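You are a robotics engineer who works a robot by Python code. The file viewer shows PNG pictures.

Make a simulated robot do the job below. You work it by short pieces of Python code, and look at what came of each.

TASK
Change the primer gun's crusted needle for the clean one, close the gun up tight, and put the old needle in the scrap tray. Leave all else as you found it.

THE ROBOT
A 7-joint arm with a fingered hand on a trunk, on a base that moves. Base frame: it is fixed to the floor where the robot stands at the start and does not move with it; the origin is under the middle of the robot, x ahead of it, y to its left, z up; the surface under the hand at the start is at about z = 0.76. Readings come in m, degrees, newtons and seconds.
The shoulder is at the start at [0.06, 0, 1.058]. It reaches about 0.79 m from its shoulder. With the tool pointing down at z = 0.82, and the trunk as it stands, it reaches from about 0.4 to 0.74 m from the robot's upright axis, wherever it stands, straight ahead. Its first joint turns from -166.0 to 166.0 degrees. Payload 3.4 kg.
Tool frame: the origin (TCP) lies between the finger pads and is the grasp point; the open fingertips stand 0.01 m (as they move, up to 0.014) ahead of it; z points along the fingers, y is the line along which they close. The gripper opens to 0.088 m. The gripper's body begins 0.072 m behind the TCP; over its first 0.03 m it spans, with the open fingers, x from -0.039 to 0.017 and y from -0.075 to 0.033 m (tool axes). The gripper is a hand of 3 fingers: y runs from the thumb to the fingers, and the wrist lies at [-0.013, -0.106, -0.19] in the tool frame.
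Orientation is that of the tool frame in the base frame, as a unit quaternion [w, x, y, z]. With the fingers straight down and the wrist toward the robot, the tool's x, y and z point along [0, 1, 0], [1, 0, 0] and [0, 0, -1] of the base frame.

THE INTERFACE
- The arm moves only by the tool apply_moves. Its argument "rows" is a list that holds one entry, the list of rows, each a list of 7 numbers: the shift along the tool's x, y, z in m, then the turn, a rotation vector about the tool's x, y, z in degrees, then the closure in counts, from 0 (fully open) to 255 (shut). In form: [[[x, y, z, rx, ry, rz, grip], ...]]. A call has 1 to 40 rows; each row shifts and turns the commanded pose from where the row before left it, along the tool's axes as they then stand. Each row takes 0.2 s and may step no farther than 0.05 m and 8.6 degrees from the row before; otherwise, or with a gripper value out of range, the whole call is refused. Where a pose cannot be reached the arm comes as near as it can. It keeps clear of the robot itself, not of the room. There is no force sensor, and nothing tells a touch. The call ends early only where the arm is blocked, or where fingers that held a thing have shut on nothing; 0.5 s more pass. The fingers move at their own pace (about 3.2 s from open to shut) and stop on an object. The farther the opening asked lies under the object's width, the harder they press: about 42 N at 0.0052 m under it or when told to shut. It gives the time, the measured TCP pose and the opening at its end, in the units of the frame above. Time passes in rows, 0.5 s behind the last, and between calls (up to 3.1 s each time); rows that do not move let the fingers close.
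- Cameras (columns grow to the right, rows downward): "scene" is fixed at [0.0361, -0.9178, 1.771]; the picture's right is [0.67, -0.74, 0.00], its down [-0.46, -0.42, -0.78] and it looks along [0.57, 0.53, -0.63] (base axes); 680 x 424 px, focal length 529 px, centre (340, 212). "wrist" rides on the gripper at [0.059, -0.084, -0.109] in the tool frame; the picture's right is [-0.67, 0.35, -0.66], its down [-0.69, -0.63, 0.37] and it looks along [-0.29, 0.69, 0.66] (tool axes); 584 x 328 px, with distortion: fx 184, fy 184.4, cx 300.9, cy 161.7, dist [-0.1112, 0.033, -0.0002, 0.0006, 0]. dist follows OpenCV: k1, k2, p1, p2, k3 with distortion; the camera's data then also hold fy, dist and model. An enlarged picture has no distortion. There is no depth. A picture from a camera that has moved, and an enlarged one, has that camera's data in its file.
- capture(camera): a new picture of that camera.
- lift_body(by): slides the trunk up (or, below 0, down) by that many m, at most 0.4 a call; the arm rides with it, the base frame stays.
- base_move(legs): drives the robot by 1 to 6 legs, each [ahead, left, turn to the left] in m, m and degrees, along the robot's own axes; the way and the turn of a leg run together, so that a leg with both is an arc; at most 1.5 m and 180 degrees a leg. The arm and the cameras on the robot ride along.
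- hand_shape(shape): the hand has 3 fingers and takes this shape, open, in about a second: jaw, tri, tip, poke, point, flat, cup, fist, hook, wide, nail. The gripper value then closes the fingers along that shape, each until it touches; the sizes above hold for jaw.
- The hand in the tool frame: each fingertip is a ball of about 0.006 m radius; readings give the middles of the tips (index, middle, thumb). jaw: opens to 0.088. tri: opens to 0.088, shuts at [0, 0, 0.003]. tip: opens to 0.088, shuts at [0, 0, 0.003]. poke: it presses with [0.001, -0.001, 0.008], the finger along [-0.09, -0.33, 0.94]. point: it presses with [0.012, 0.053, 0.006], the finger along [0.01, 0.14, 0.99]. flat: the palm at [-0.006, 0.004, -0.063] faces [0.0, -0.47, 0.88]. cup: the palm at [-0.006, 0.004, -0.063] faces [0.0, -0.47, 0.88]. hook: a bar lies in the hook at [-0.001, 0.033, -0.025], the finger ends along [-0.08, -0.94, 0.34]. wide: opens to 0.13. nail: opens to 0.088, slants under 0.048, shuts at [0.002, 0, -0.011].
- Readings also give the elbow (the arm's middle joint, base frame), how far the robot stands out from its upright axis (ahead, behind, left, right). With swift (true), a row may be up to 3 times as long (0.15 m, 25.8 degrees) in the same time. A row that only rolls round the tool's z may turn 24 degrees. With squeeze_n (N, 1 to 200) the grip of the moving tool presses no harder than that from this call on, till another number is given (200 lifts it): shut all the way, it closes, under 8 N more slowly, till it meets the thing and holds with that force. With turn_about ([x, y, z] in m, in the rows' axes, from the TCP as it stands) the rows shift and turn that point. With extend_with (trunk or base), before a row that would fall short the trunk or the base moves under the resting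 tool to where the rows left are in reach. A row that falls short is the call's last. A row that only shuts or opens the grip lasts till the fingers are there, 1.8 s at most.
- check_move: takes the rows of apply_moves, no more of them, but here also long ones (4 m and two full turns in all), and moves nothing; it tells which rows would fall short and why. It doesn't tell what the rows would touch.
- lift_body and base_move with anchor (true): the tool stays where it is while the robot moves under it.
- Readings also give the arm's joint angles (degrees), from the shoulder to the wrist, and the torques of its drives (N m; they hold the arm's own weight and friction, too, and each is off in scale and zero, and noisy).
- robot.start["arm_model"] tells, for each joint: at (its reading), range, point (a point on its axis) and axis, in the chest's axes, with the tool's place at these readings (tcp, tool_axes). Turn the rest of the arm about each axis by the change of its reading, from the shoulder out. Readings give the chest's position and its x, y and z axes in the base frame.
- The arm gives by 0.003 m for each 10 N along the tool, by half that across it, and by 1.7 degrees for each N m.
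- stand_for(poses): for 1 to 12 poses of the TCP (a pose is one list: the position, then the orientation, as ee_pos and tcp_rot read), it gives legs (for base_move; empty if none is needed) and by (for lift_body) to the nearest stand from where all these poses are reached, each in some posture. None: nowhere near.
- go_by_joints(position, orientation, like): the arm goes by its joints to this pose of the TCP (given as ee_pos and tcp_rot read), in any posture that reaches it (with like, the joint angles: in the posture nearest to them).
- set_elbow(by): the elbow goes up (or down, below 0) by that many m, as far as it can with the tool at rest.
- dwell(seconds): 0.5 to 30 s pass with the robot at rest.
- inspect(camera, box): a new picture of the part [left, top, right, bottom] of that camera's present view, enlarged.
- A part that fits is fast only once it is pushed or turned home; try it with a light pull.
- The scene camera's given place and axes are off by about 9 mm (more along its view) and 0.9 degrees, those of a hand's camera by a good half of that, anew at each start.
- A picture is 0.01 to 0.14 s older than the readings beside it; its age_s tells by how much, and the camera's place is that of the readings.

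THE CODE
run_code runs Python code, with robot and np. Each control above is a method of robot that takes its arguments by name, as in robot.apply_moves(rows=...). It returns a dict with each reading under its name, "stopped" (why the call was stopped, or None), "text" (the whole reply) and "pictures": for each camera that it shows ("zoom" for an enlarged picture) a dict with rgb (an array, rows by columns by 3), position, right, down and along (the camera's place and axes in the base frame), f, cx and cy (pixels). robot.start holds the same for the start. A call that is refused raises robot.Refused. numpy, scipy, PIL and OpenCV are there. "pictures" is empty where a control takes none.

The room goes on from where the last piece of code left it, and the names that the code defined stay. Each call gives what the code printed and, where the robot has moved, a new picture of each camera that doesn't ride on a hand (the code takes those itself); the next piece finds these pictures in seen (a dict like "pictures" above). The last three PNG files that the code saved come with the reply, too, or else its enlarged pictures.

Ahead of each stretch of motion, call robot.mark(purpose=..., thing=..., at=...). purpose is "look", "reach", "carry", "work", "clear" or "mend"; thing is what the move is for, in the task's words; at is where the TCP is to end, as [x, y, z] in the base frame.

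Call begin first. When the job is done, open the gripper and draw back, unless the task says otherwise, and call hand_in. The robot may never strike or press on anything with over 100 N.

Request:
begin()

```text
The code runs in /workdir/runs/start0.
t: 0.0
ee_pos: [0.4609, -0.0602, 1.2394]
tcp_rot: [0.0, 0.707, 0.707, 0.0]
opening: 0.0878
shape: jaw
fingertips: [[0.0046, 0.0488, 0.0017], [-0.0088, 0.0501, 0.0038], [-0.0002, -0.0498, 0.0013]]
joint angles: [10.9, -5.0, -2.7, 80.9, 8.5, 68.1, -14.3]
joint torques: [0.08, -5.59, 0.27, -5.22, 0.08, -0.32, 0.0]
elbow: [0.0705, -0.0022, 1.3221]
trunk travel left (down, up): [-0.531, 0.059]
robot x, y, heading: [0.0007, 0.0011, -0.1]
stands out: [0.525, 0.245, 0.24, 0.237]
chest position: [-0.0008, 0.0006, 1.0568]
chest axes: [[1.0, 0.0, 0.0005], [0.0, 1.0, -0.0004], [-0.0005, 0.0004, 1.0]]
at 0 s; pictures: scene
```

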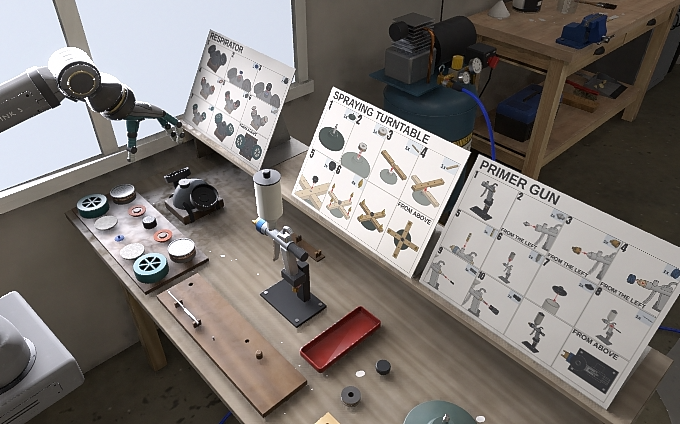

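```python
from PIL import Image
import cv2
def save(p,name,scale=1):
    im=Image.fromarray(p['rgb'])
    if scale!=1: im=im.resize((int(im.width*scale),int(im.height*scale)),Image.LANCZOS)
    im.save(name)
print(robot.start.keys())
print(robot.start['arm_model'])
def insp(cam,box,name,scale=1):
    r=robot.inspect(camera=cam,box=box)
    p=r['pictures']['zoom']; save(p,name,scale); 
    return p
p=insp('scene',[420,145,680,415],'a.png',2)
print(p['rgb'].shape,{k:v for k,v in p.items() if k!='rgb'})
p2=insp('scene',[230,160,350,330],'b.png',2)
p3=insp('scene',[150,270,400,424],'c.png',2)
```

```text
dict_keys(['stopped', 'text', 't', 'ee_pos', 'tcp_rot', 'opening', 'shape', 'fingertips', 'joint angles', 'joint torques', 'elbow', 'trunk travel left (down, up)', 'robot x, y, heading', 'stands out', 'chest position', 'chest axes', 'pictures', 'arm_model'])
{'at': [10.89, -4.99, -2.7, 80.94, 8.55, 68.06, -14.28], 'range': [[-164.0, 164.0], [-84.0, 118.0], [-147.0, 147.0], [2.0, 147.0], [-164.0, 164.0], [-115.0, 115.0], [-172.0, 172.0]], 'point': [[0.0604, -0.0004, -0.1532], [0.0605, -0.0005, 0.0003], [0.0539, 0.0008, 0.0782], [0.0716, -0.0043, 0.2627], [0.1572, -0.0253, 0.32], [0.3564, -0.0736, 0.3711], [0.3985, -0.0736, 0.3152]], 'axis': [[-0.0005, 0.0004, -1.0], [0.189, 0.982, 0.0003], [-0.0849, 0.016, 0.9963], [0.2348, 0.972, 0.0044], [0.9429, -0.2288, 0.242], [0.197, 0.9691, 0.1486], [0.6014, 0.0002, -0.7989]], 'slides': [False, False, False, False, False, False, False], 'tcp': [0.4622, -0.0609, 0.1812], 'tool_axes': [[0.0, 1.0, 0.0003], [1.0, 0.0, -0.0005], [-0.0005, 0.0003, -1.0]]}
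(424, 680, 3) {'position': array([ 0.0361, -0.9178,  1.771 ]), 'right': array([ 0.6749, -0.7379,  0.    ]), 'down': array([-0.4625, -0.423 , -0.7792]), 'along': array([ 0.575 ,  0.5259, -0.6268]), 'f': 830.4, 'cx': 146.1, 'cy': 105.2, 'age_s': 0.052}
at 0 s; pictures: a.png, b.png, c.png
```

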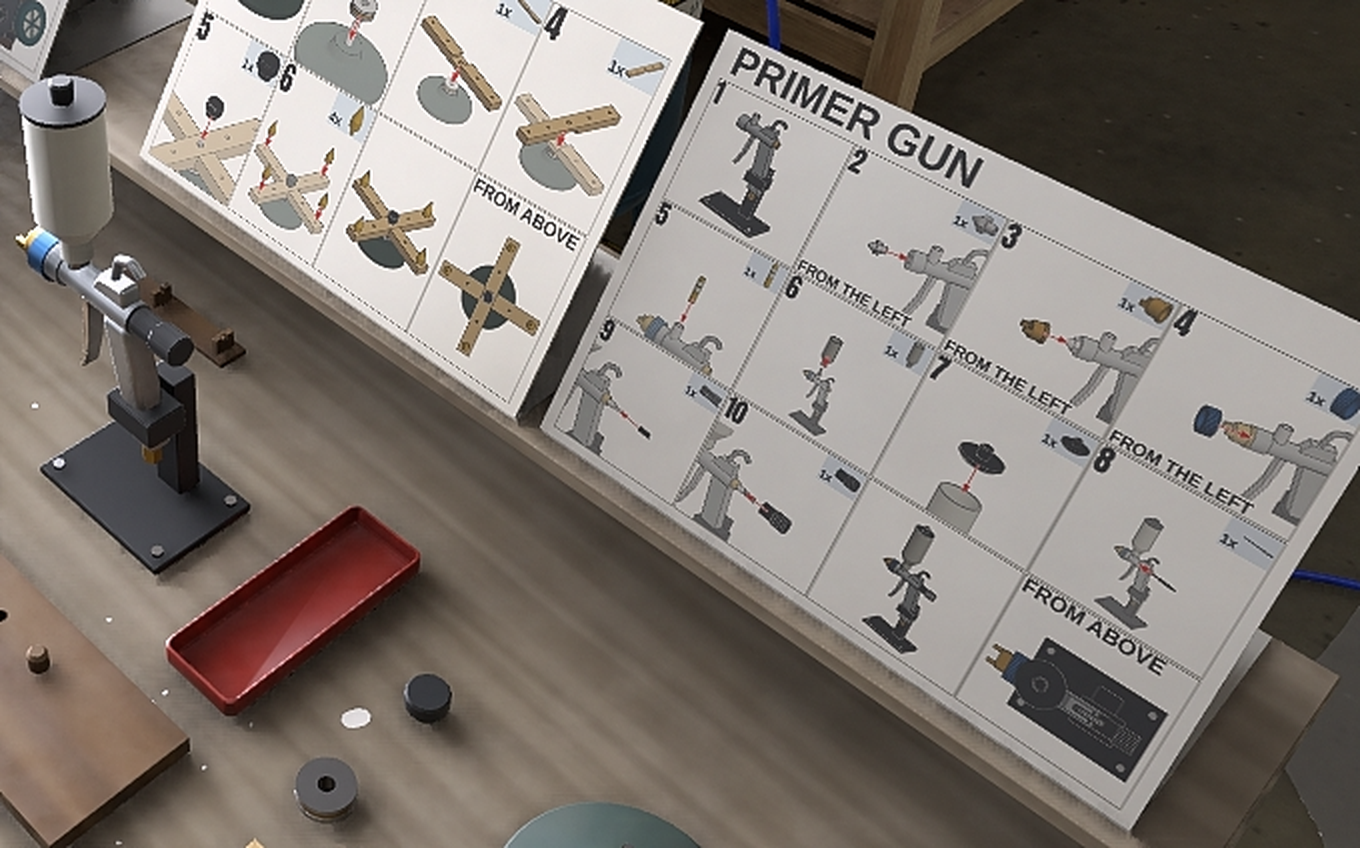

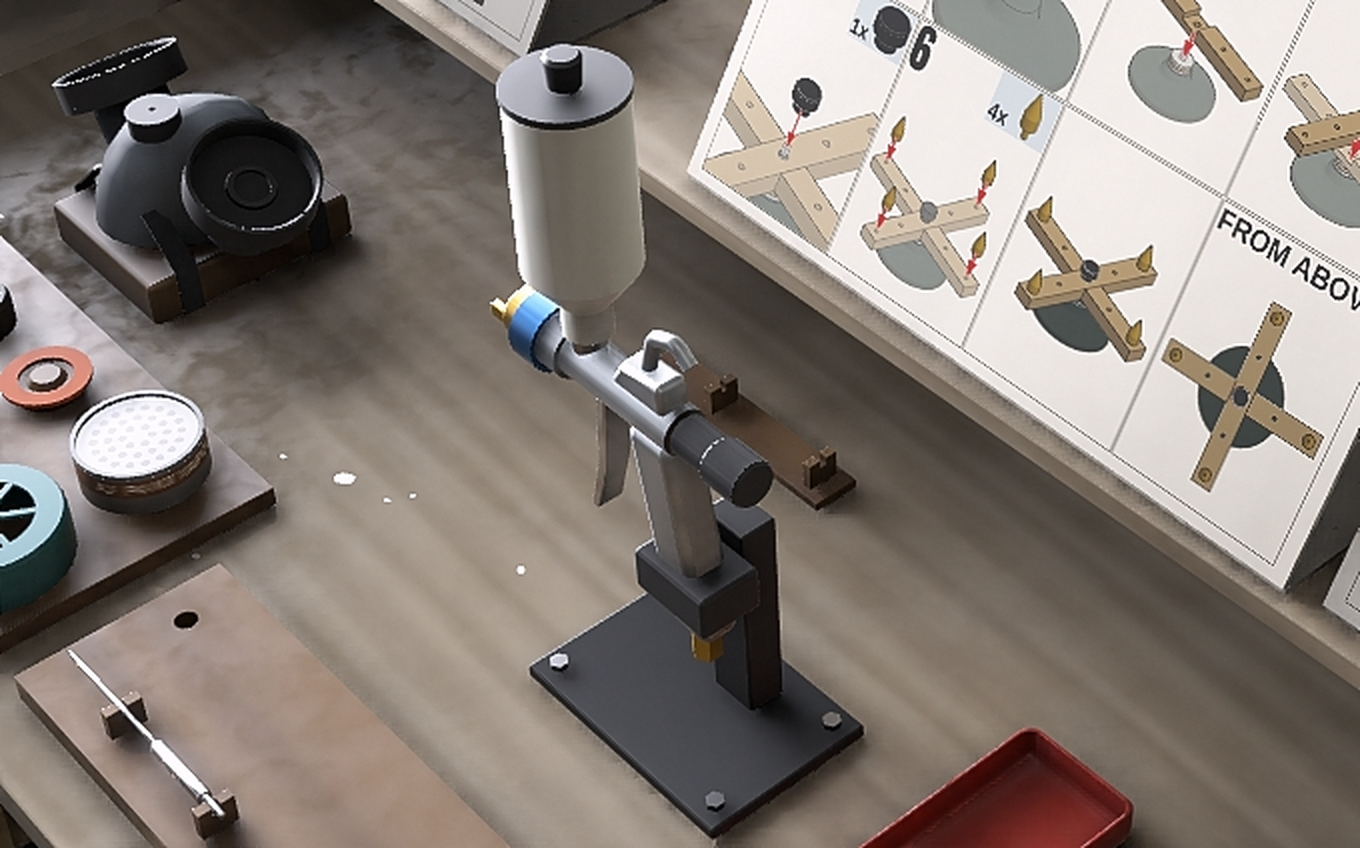

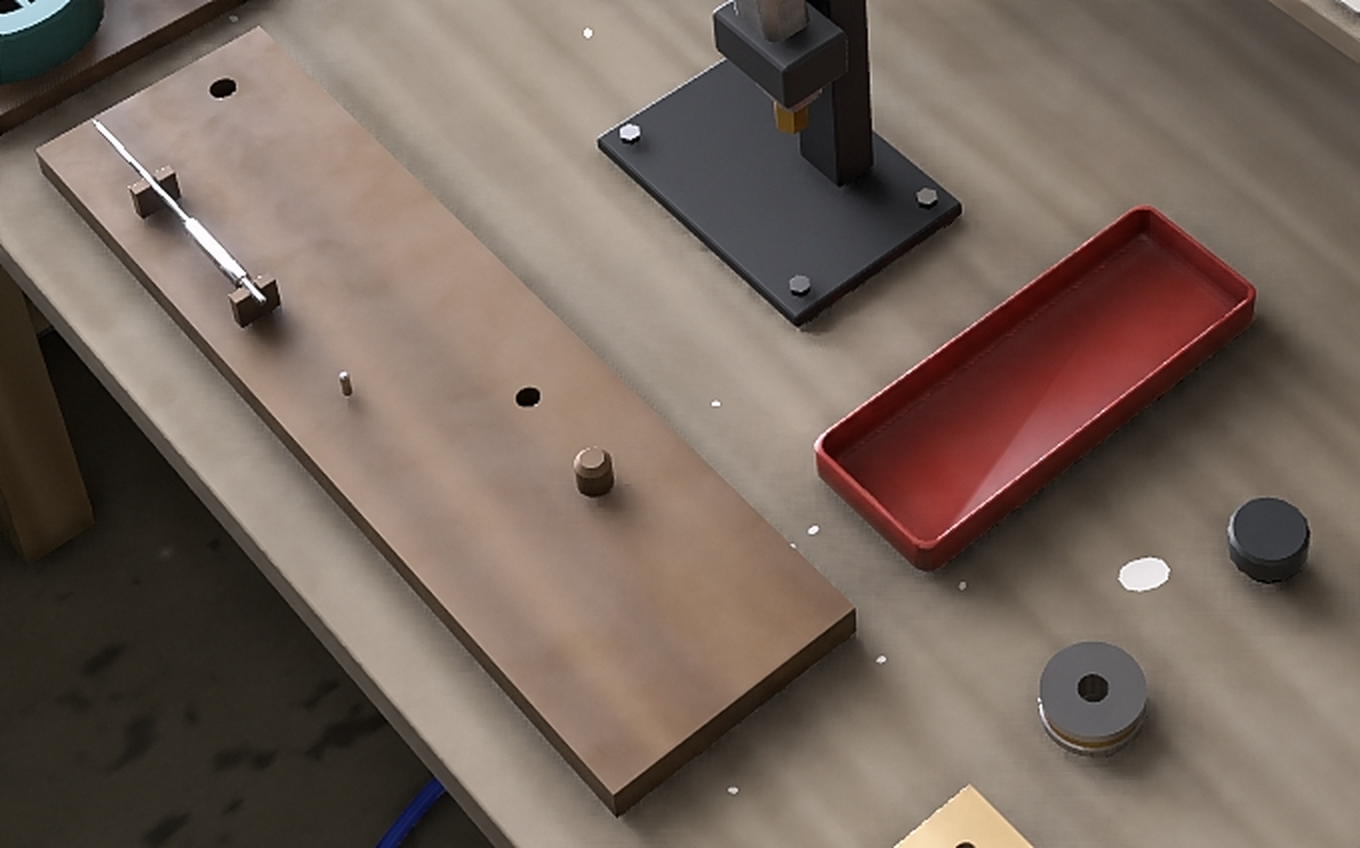

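```python
p=insp('scene',[420,255,520,320],'a.png',2)
p2=insp('scene',[575,295,660,350],'b.png',2)
p3=insp('scene',[515,300,635,400],'c.png',2)
```

```text
at 0 s; pictures: a.png, b.png, c.png
```

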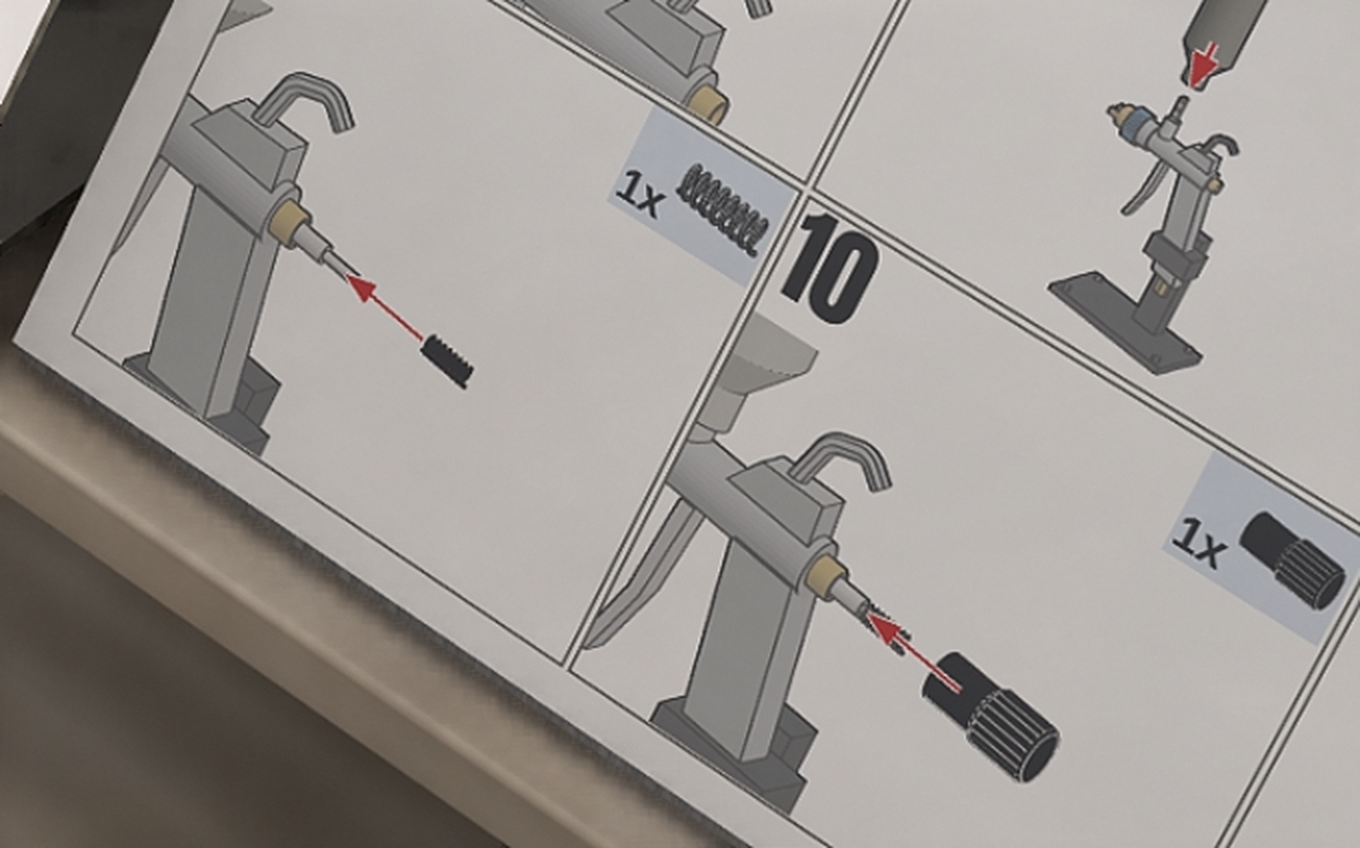

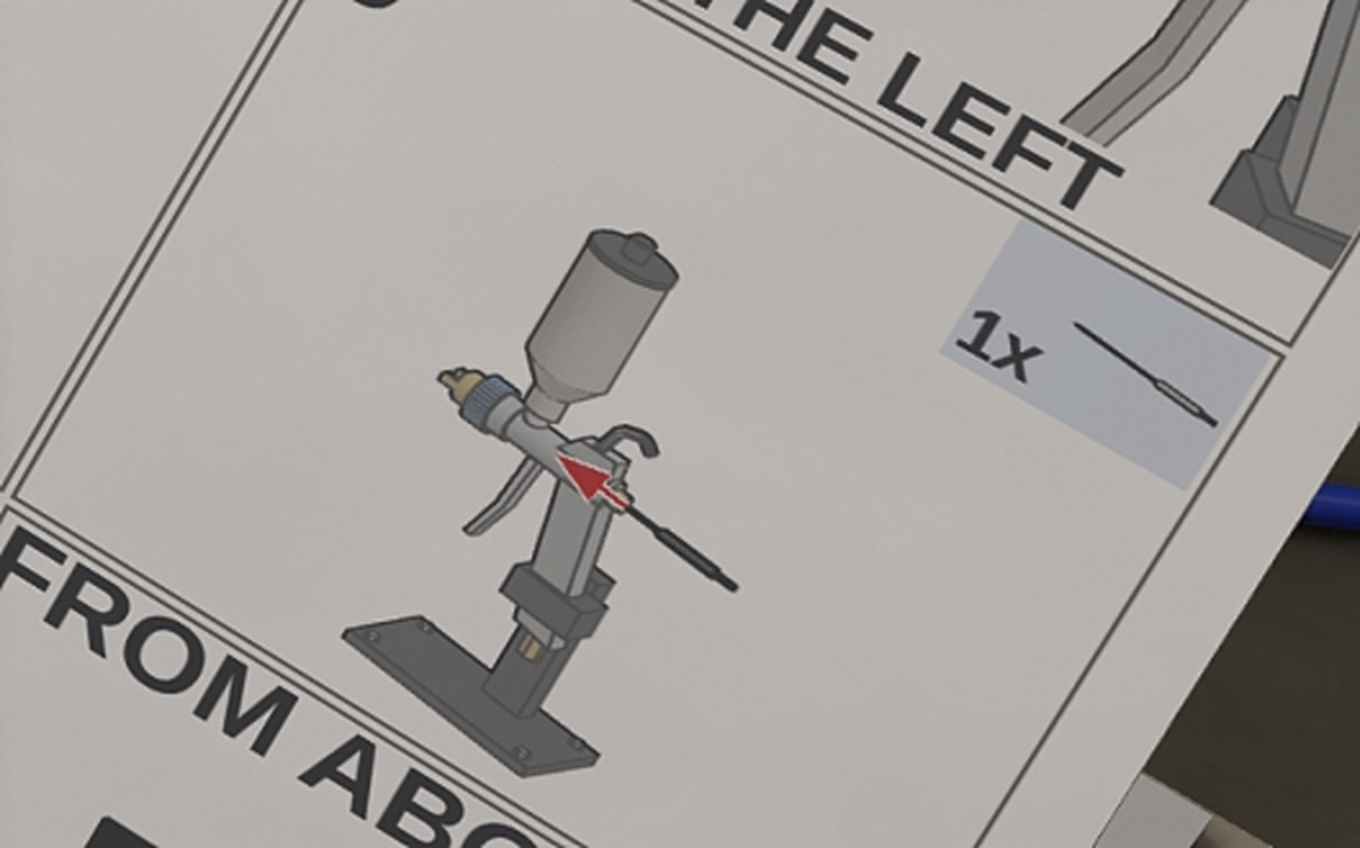

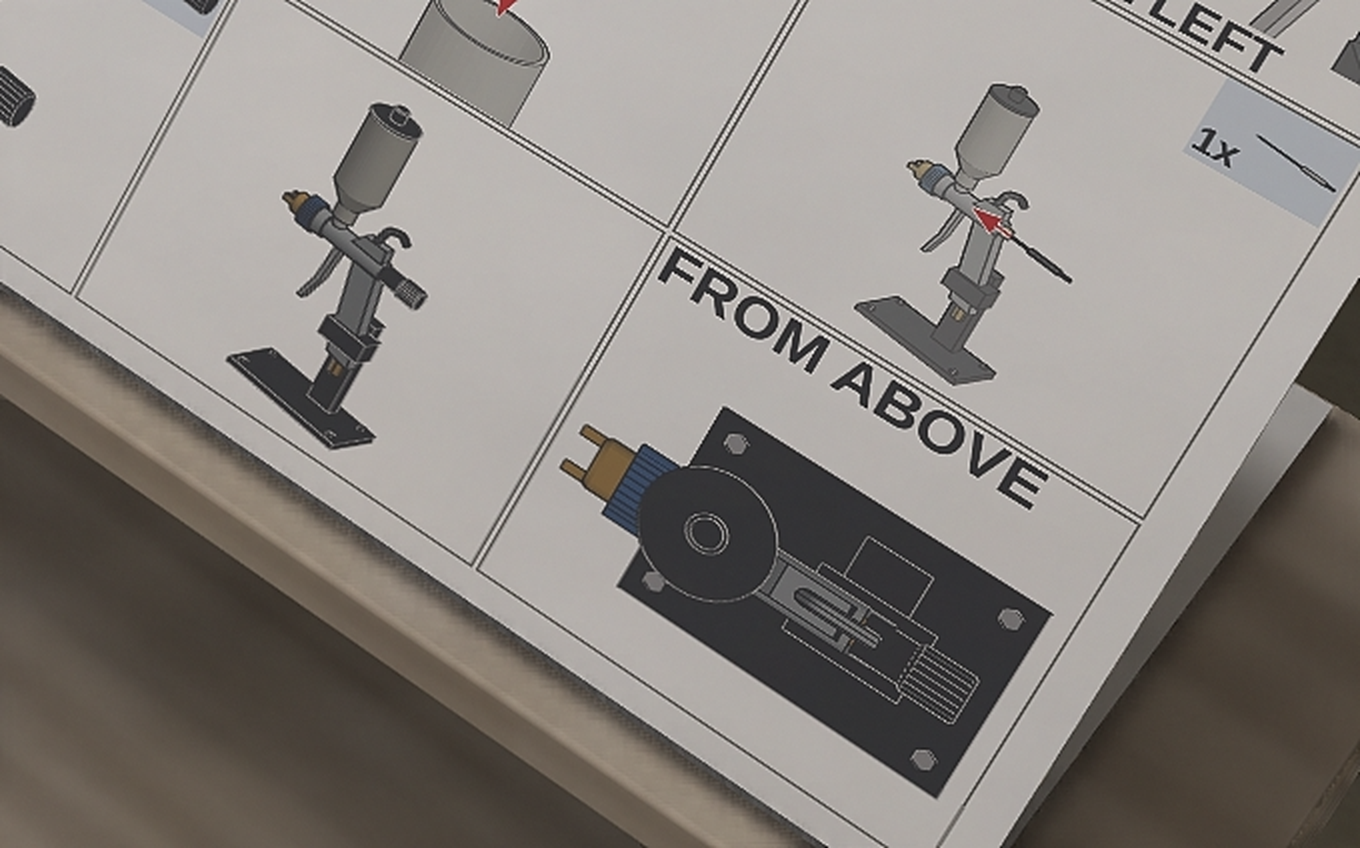

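```python
Zg=insp('scene',[240,205,330,275],'a.png',2)
Zn=insp('scene',[150,280,240,350],'b.png',2)
r=robot.capture(camera='wrist'); W0=r['pictures']['wrist']; save(W0,'c.png',2)
print({k:v for k,v in W0.items() if k!='rgb'})
print({k:v for k,v in Zg.items() if k!='rgb'})
print({k:v for k,v in Zn.items() if k!='rgb'})
print(r['text'])
```

```text
{'position': array([ 3.7750e-01, -1.3000e-03,  1.3481e+00]), 'right': array([ 0.348 , -0.67  ,  0.6558]), 'down': array([-0.6293, -0.6854, -0.3662]), 'along': array([ 0.6949, -0.2853, -0.6601]), 'f': 184.0, 'cx': 300.9, 'cy': 161.7, 'fy': 184.4, 'dist': array([-0.1112,  0.033 , -0.0002,  0.0006,  0.    ]), 'model': 'radial', 'age_s': 0.039}
{'position': array([ 0.0361, -0.9178,  1.771 ]), 'right': array([ 0.6749, -0.7379,  0.    ]), 'down': array([-0.4625, -0.423 , -0.7792]), 'along': array([ 0.575 ,  0.5259, -0.6268]), 'f': 3202.8, 'cx': 673.1, 'cy': 42.4, 'age_s': 0.052}
{'position': array([ 0.0361, -0.9178,  1.771 ]), 'right': array([ 0.6749, -0.7379,  0.    ]), 'down': array([-0.4625, -0.423 , -0.7792]), 'along': array([ 0.575 ,  0.5259, -0.6268]), 'f': 3202.8, 'cx': 1218.3, 'cy': -411.9, 'age_s': 0.052}
taken
at 0 s; pictures: a.png, b.png, c.png
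```

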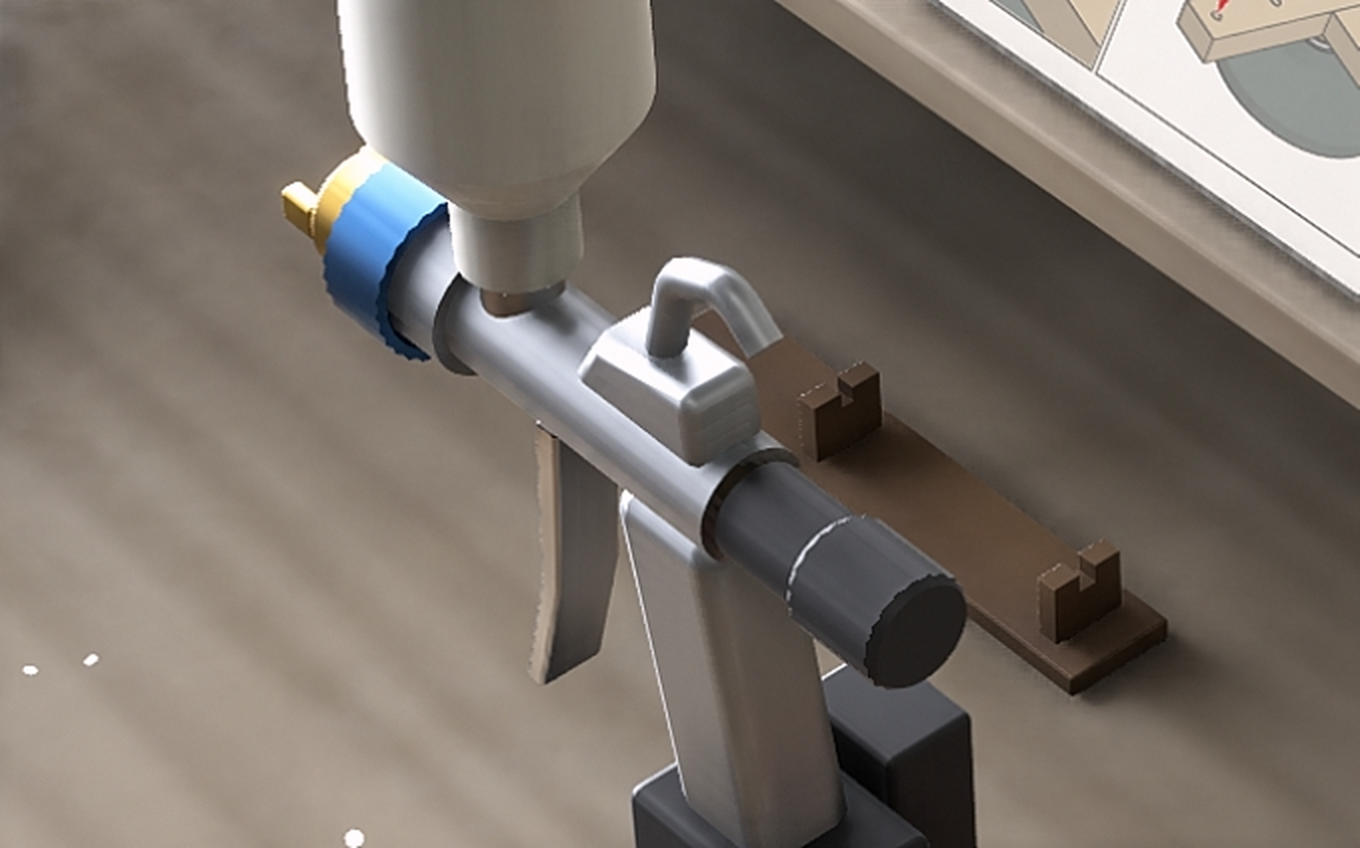

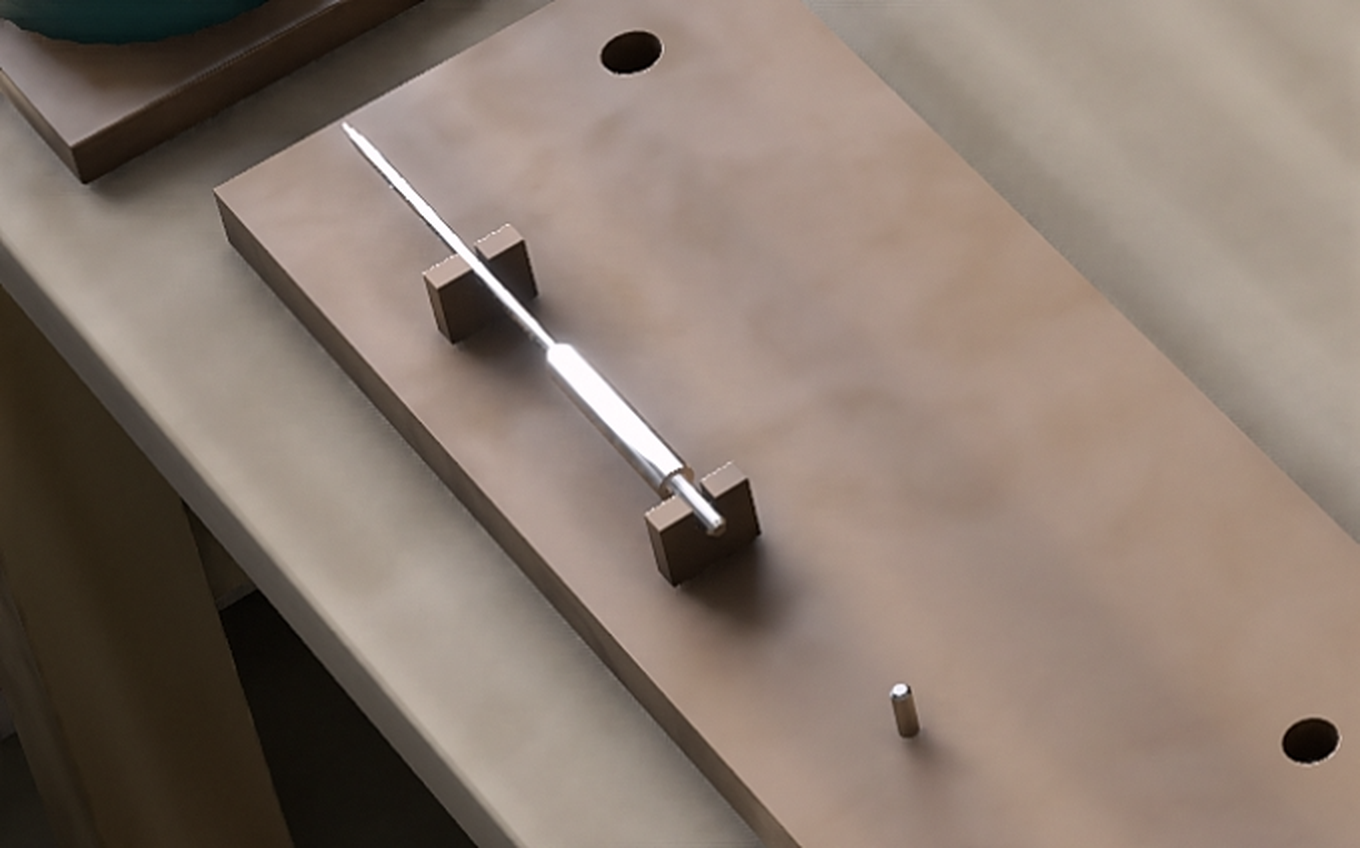

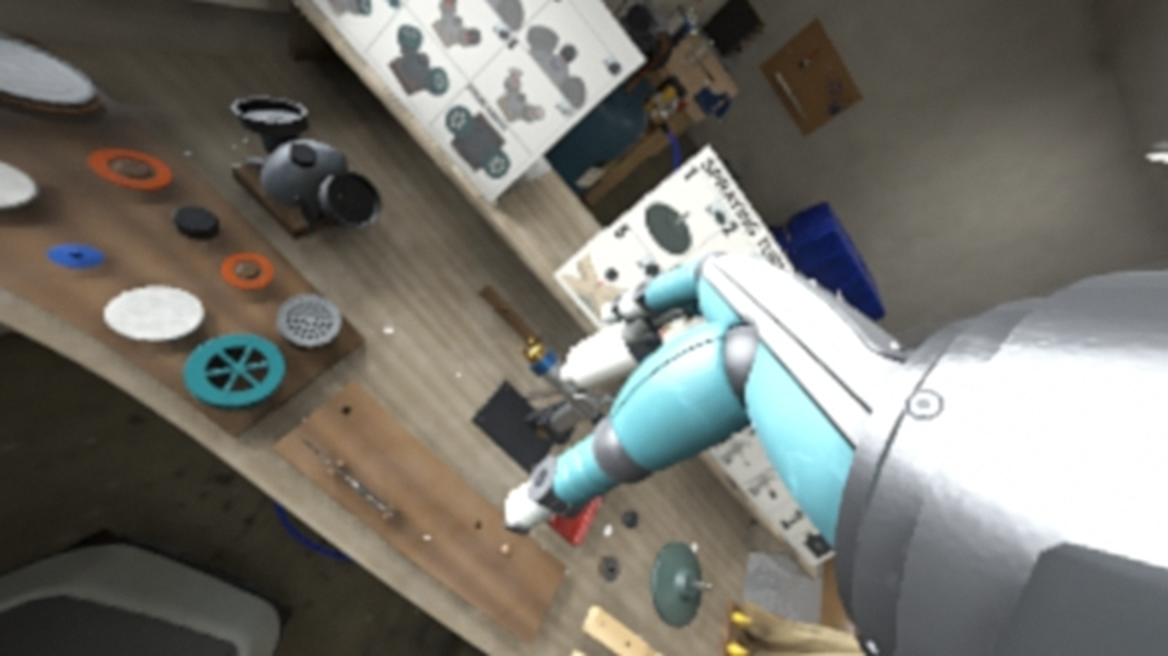

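```python
from scipy.spatial.transform import Rotation as Rot, Slerp
from scipy.optimize import least_squares
np.set_printoptions(precision=4,suppress=True,linewidth=150)
def ray(p,u,v,s=2):
    u=u/s; v=v/s
    d=np.array(p['along'])+np.array(p['right'])*(u-p['cx'])/p['f']+np.array(p['down'])*(v-p['cy'])/p.get('fy',p['f'])
    return np.array(p['position']),d/np.linalg.norm(d)
def onz(p,u,v,z,s=2):
    o,d=ray(p,u,v,s); return o+d*(z-o[2])/d[2]
def proj(p,X,s=2):
    d=np.array(X)-p['position']; z=d@p['along']
    return np.array([p['cx']+p['f']*(d@p['right'])/z,p['cy']+p.get('fy',p['f'])*(d@p['down'])/z]).T*s
def tri(rays):
    A=np.zeros((3,3));b=np.zeros(3)
    for o,d in rays:
        M=np.eye(3)-np.outer(d,d);A+=M;b+=M@o
    X=np.linalg.solve(A,b)
    return X,[float(np.linalg.norm(np.cross(X-o,d))) for o,d in rays]
Zb=insp('scene',[150,270,400,424],'s.png',2)
for n,(u,v,z) in dict(plateL=(598,141,.766),plateF=(797,318,.766),plateR=(962,204,.766),boardBL=(617,817,.76),boardBR=(856,633,.76),boardTL=(37,151,.772),boardTR=(262,27,.772),pin=(347,395,.772),peg=(595,486,.772),hole1=(528,397,.772),hole2=(223,88,.772),tr1=(815,445,.78),tr2=(925,548,.78),tr3=(1257,292,.78),tr4=(1143,205,.78)).items():
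    print(n,onz(Zb,u,v,z))
Wa=insp('wrist',[230,160,320,240],'a.png',2)
Wb=insp('wrist',[135,190,230,275],'b.png',2)
Wc=insp('wrist',[200,240,320,320],'c.png',2)
for w in (Wa,Wb,Wc): print({k:v for k,v in w.items() if k!='rgb'},w['rgb'].shape)
```

```text
plateL [ 0.5752 -0.1489  0.766 ]
plateF [ 0.5657 -0.2926  0.766 ]
plateR [ 0.6621 -0.3009  0.766 ]
boardBL [ 0.3585 -0.4098  0.76  ]
boardBR [ 0.475  -0.4203  0.76  ]
boardTL [0.3926 0.0334 0.772 ]
boardTR [0.5107 0.0229 0.772 ]
pin [ 0.4048 -0.1848  0.772 ]
peg [ 0.4457 -0.2978  0.772 ]
hole1 [ 0.4561 -0.2424  0.772 ]
hole2 [0.4742 0.0032 0.772 ]
tr1 [ 0.5174 -0.3547  0.78  ]
tr2 [ 0.5124 -0.4231  0.78  ]
tr3 [ 0.7039 -0.4393  0.78  ]
tr4 [ 0.7079 -0.3701  0.78  ]
{'position': array([ 0.3775, -0.0013,  1.3481]), 'right': array([ 0.348 , -0.67  ,  0.6558]), 'down': array([-0.6293, -0.6854, -0.3662]), 'along': array([ 0.6949, -0.2853, -0.6601]), 'f': 727.1, 'cx': 398.8, 'cy': 6.6, 'age_s': 0.039} (327, 584, 3)
{'position': array([ 0.3775, -0.0013,  1.3481]), 'right': array([ 0.348 , -0.67  ,  0.6558]), 'down': array([-0.6293, -0.6854, -0.3662]), 'along': array([ 0.6949, -0.2853, -0.6601]), 'f': 627.3, 'cx': 727.4, 'cy': -98.1, 'age_s': 0.039} (327, 584, 3)
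{'position': array([ 0.3775, -0.0013,  1.3481]), 'right': array([ 0.348 , -0.67  ,  0.6558]), 'down': array([-0.6293, -0.6854, -0.3662]), 'along': array([ 0.6949, -0.2853, -0.6601]), 'f': 643.4, 'cx': 449.9, 'cy': -278.9, 'age_s': 0.039} (327, 584, 3)
at 0 s; pictures: a.png, b.png, c.png
```

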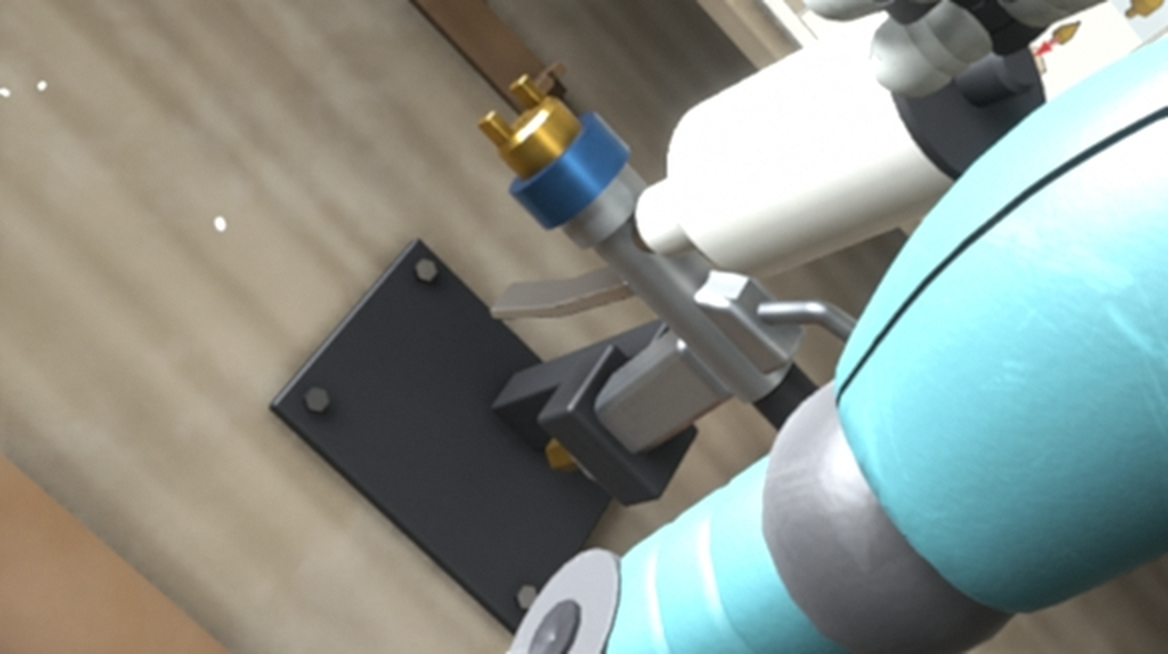

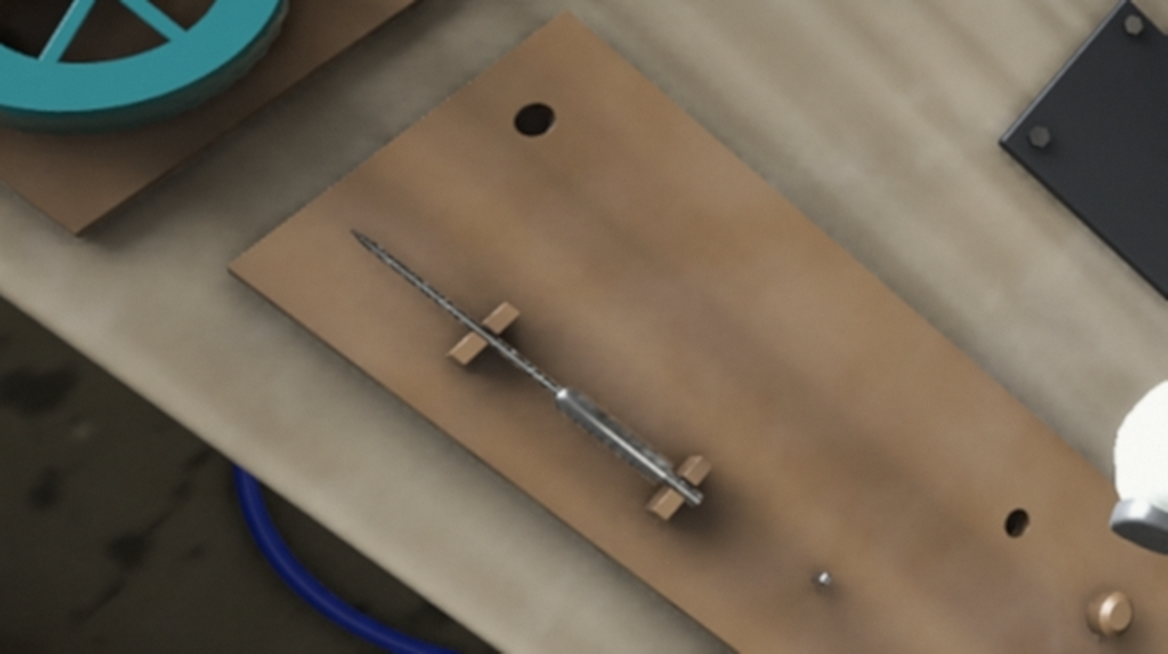

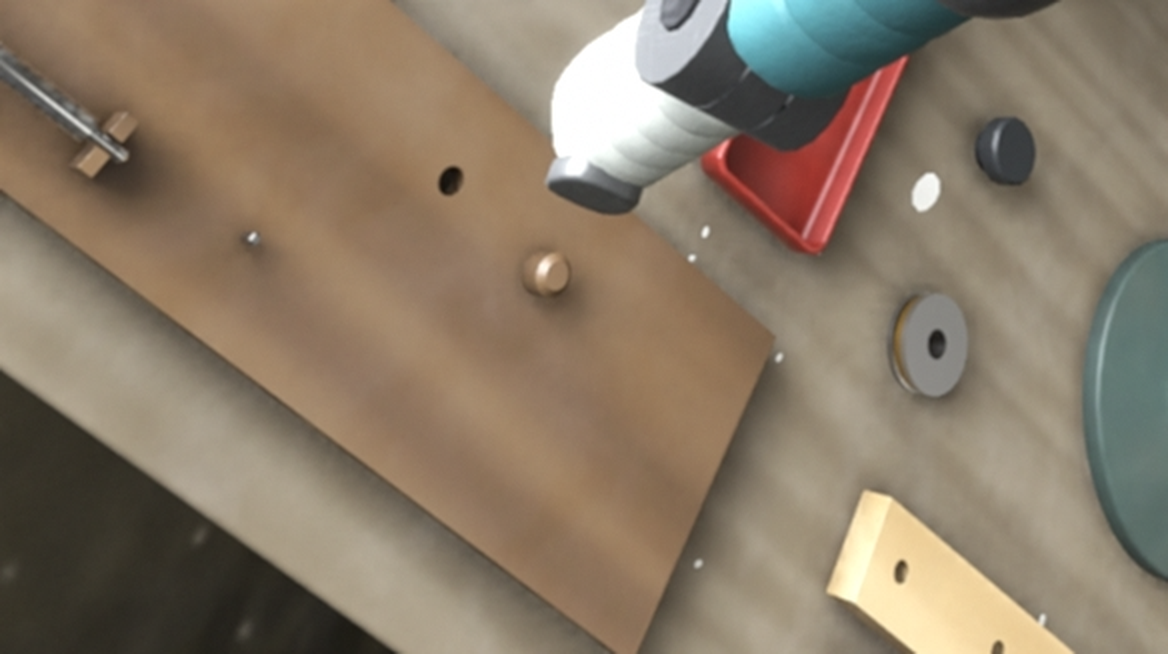

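```python
Zm=insp('scene',[230,160,350,330],'s.png',2)
pairs=dict(
 hole2=[(Zn,632,52),(Wb,534,119)],
 hole1=[(Zn,1310,741),(Wb,1016,523)],
 pintop=[(Zn,901,690),(Wb,825,579)],
 pegtop=[(Zb,593,459),(Wc,556,274)],
 ntip=[(Zn,344,123),(Wb,352,232)],
 ntail=[(Zn,717,526),(Wb,700,500)],
 boardTL=[(Zn,215,191),(Wb,229,269)],
 boardBR=[(Zb,856,609),(Wc,775,336)],
 boltL=[(Zb,630,131),(Wa,318,400)],
 boltF=[(Zb,799,283),(Wa,529,596)],
 plateL=[(Zb,598,141),(Wa,272,406)],
 spot=[(Zb,587,33),(Wa,220,223)],
 spot2=[(Zb,1144,574),(Wc,926,191)],
 washer=[(Zb,1093,688),(Wc,937,344)],
 horn=[(Zg,291,195),(Wa,486,119)],
 trig=[(Zg,540,683),(Wa,493,314)],
)
for k,v in pairs.items():
    X,e=tri([ray(*a) for a in v]); print(k,X,np.round(e,4))
Zk=insp('scene',[262,220,332,265],'a.png',2); print(Zk['f'],Zk['cx'],Zk['cy'])
```

```text
hole2 [0.4977 0.0185 0.7547] [0.0152 0.0152]
hole1 [ 0.4766 -0.2344  0.7596] [0.0147 0.0147]
pintop [ 0.4262 -0.1745  0.769 ] [0.0143 0.0143]
pegtop [ 0.4674 -0.2897  0.7759] [0.0143 0.0143]
ntip [0.4376 0.0323 0.7676] [0.0146 0.0146]
ntail [ 0.4256 -0.1175  0.7715] [0.0148 0.0148]
boardTL [0.4142 0.0508 0.7507] [0.0145 0.0145]
boardBR [ 0.4975 -0.4133  0.7615] [0.0143 0.0143]
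boltL [ 0.6105 -0.1471  0.7593] [0.0154 0.0154]
boltF [ 0.6006 -0.273   0.7601] [0.0155 0.0155]
plateL [ 0.6003 -0.1348  0.7511] [0.0153 0.0153]
spot [ 0.6472 -0.0718  0.7473] [0.0162 0.0162]
spot2 [ 0.596  -0.4812  0.7485] [0.0148 0.0148]
washer [ 0.5351 -0.5069  0.7622] [0.0143 0.0143]
horn [ 0.6361 -0.0911  0.9519] [0.0136 0.0136]
trig [ 0.6354 -0.1583  0.8602] [0.0148 0.0148]
4982.1 745.2 -75.4
at 0 s; pictures: s.png, a.png
```

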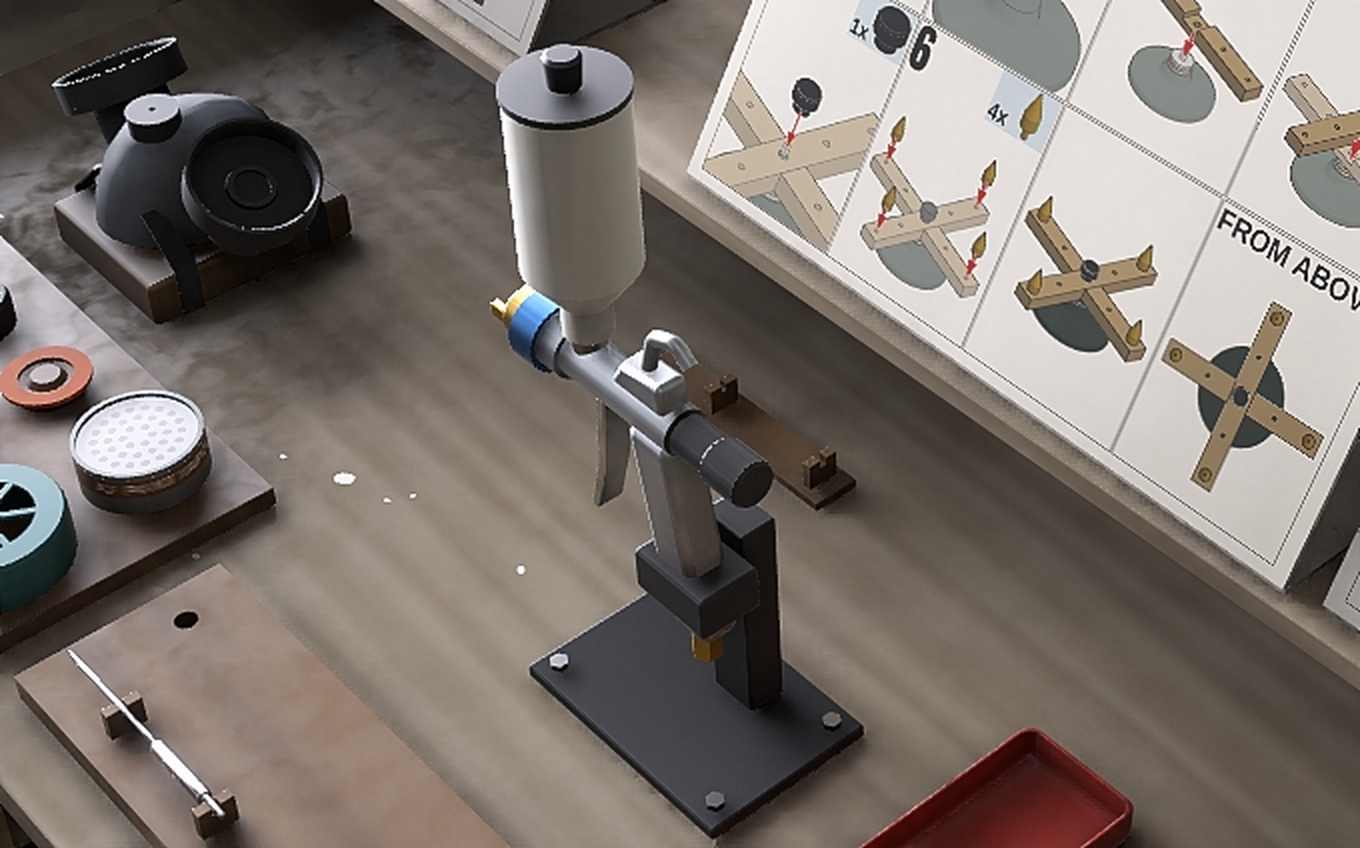

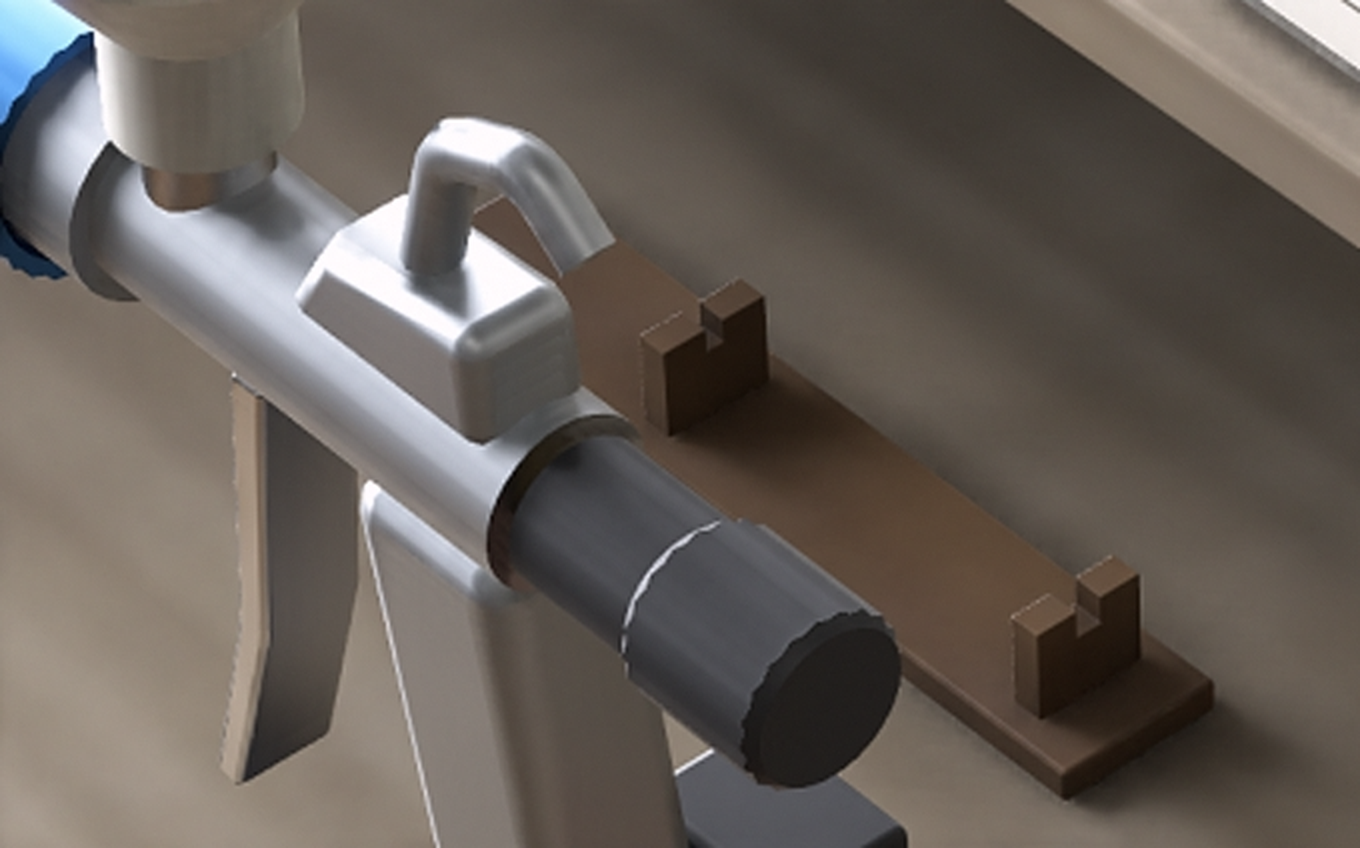

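```python
def RT(r):
    q=r['tcp_rot']; return Rot.from_quat([q[1],q[2],q[3],q[0]]).as_matrix(),np.array(r['ee_pos'])
R0,t0=RT(robot.start)
tips0=[t0+R0@np.array(a) for a in robot.start['fingertips']]
from PIL import ImageDraw
def overlay(p,pts,name,s=2,rad=None,lines=None):
    im=Image.fromarray(p['rgb']).resize((p['rgb'].shape[1]*s,p['rgb'].shape[0]*s),Image.LANCZOS); d=ImageDraw.Draw(im)
    for X in pts:
        u,v=proj(p,X,s); d.line([u-5,v,u+5,v],fill='red');d.line([u,v-5,u,v+5],fill='red')
        if rad:
            rr=rad*p['f']*s/((np.array(X)-p['position'])@p['along']); d.ellipse([u-rr,v-rr,u+rr,v+rr],outline='red')
    for L in (lines or []):
        uv=proj(p,np.array(L),s); d.line([tuple(a) for a in uv],fill='lime')
    im.save(name)
Zh=insp('scene',[105,100,205,170],'a.png',2); overlay(Zh,tips0,'a.png',rad=.006)
Wh=insp('wrist',[235,135,345,275],'b.png',2); overlay(Wh,tips0,'b.png',rad=.006)
Zh2=insp('scene',[0,30,220,180],'c.png',2)
print([proj(Zh,t) for t in tips0],[proj(Wh,t) for t in tips0])
```

```text
[array([1008.1147,  340.3671]), array([1064.4389,  376.2646]), array([491.0562, 582.9064])] [array([681.7562,  95.2918]), array([715.7946, 136.429 ]), array([484.2654, 555.2699])]
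at 0 s; pictures: a.png, b.png, c.png
```

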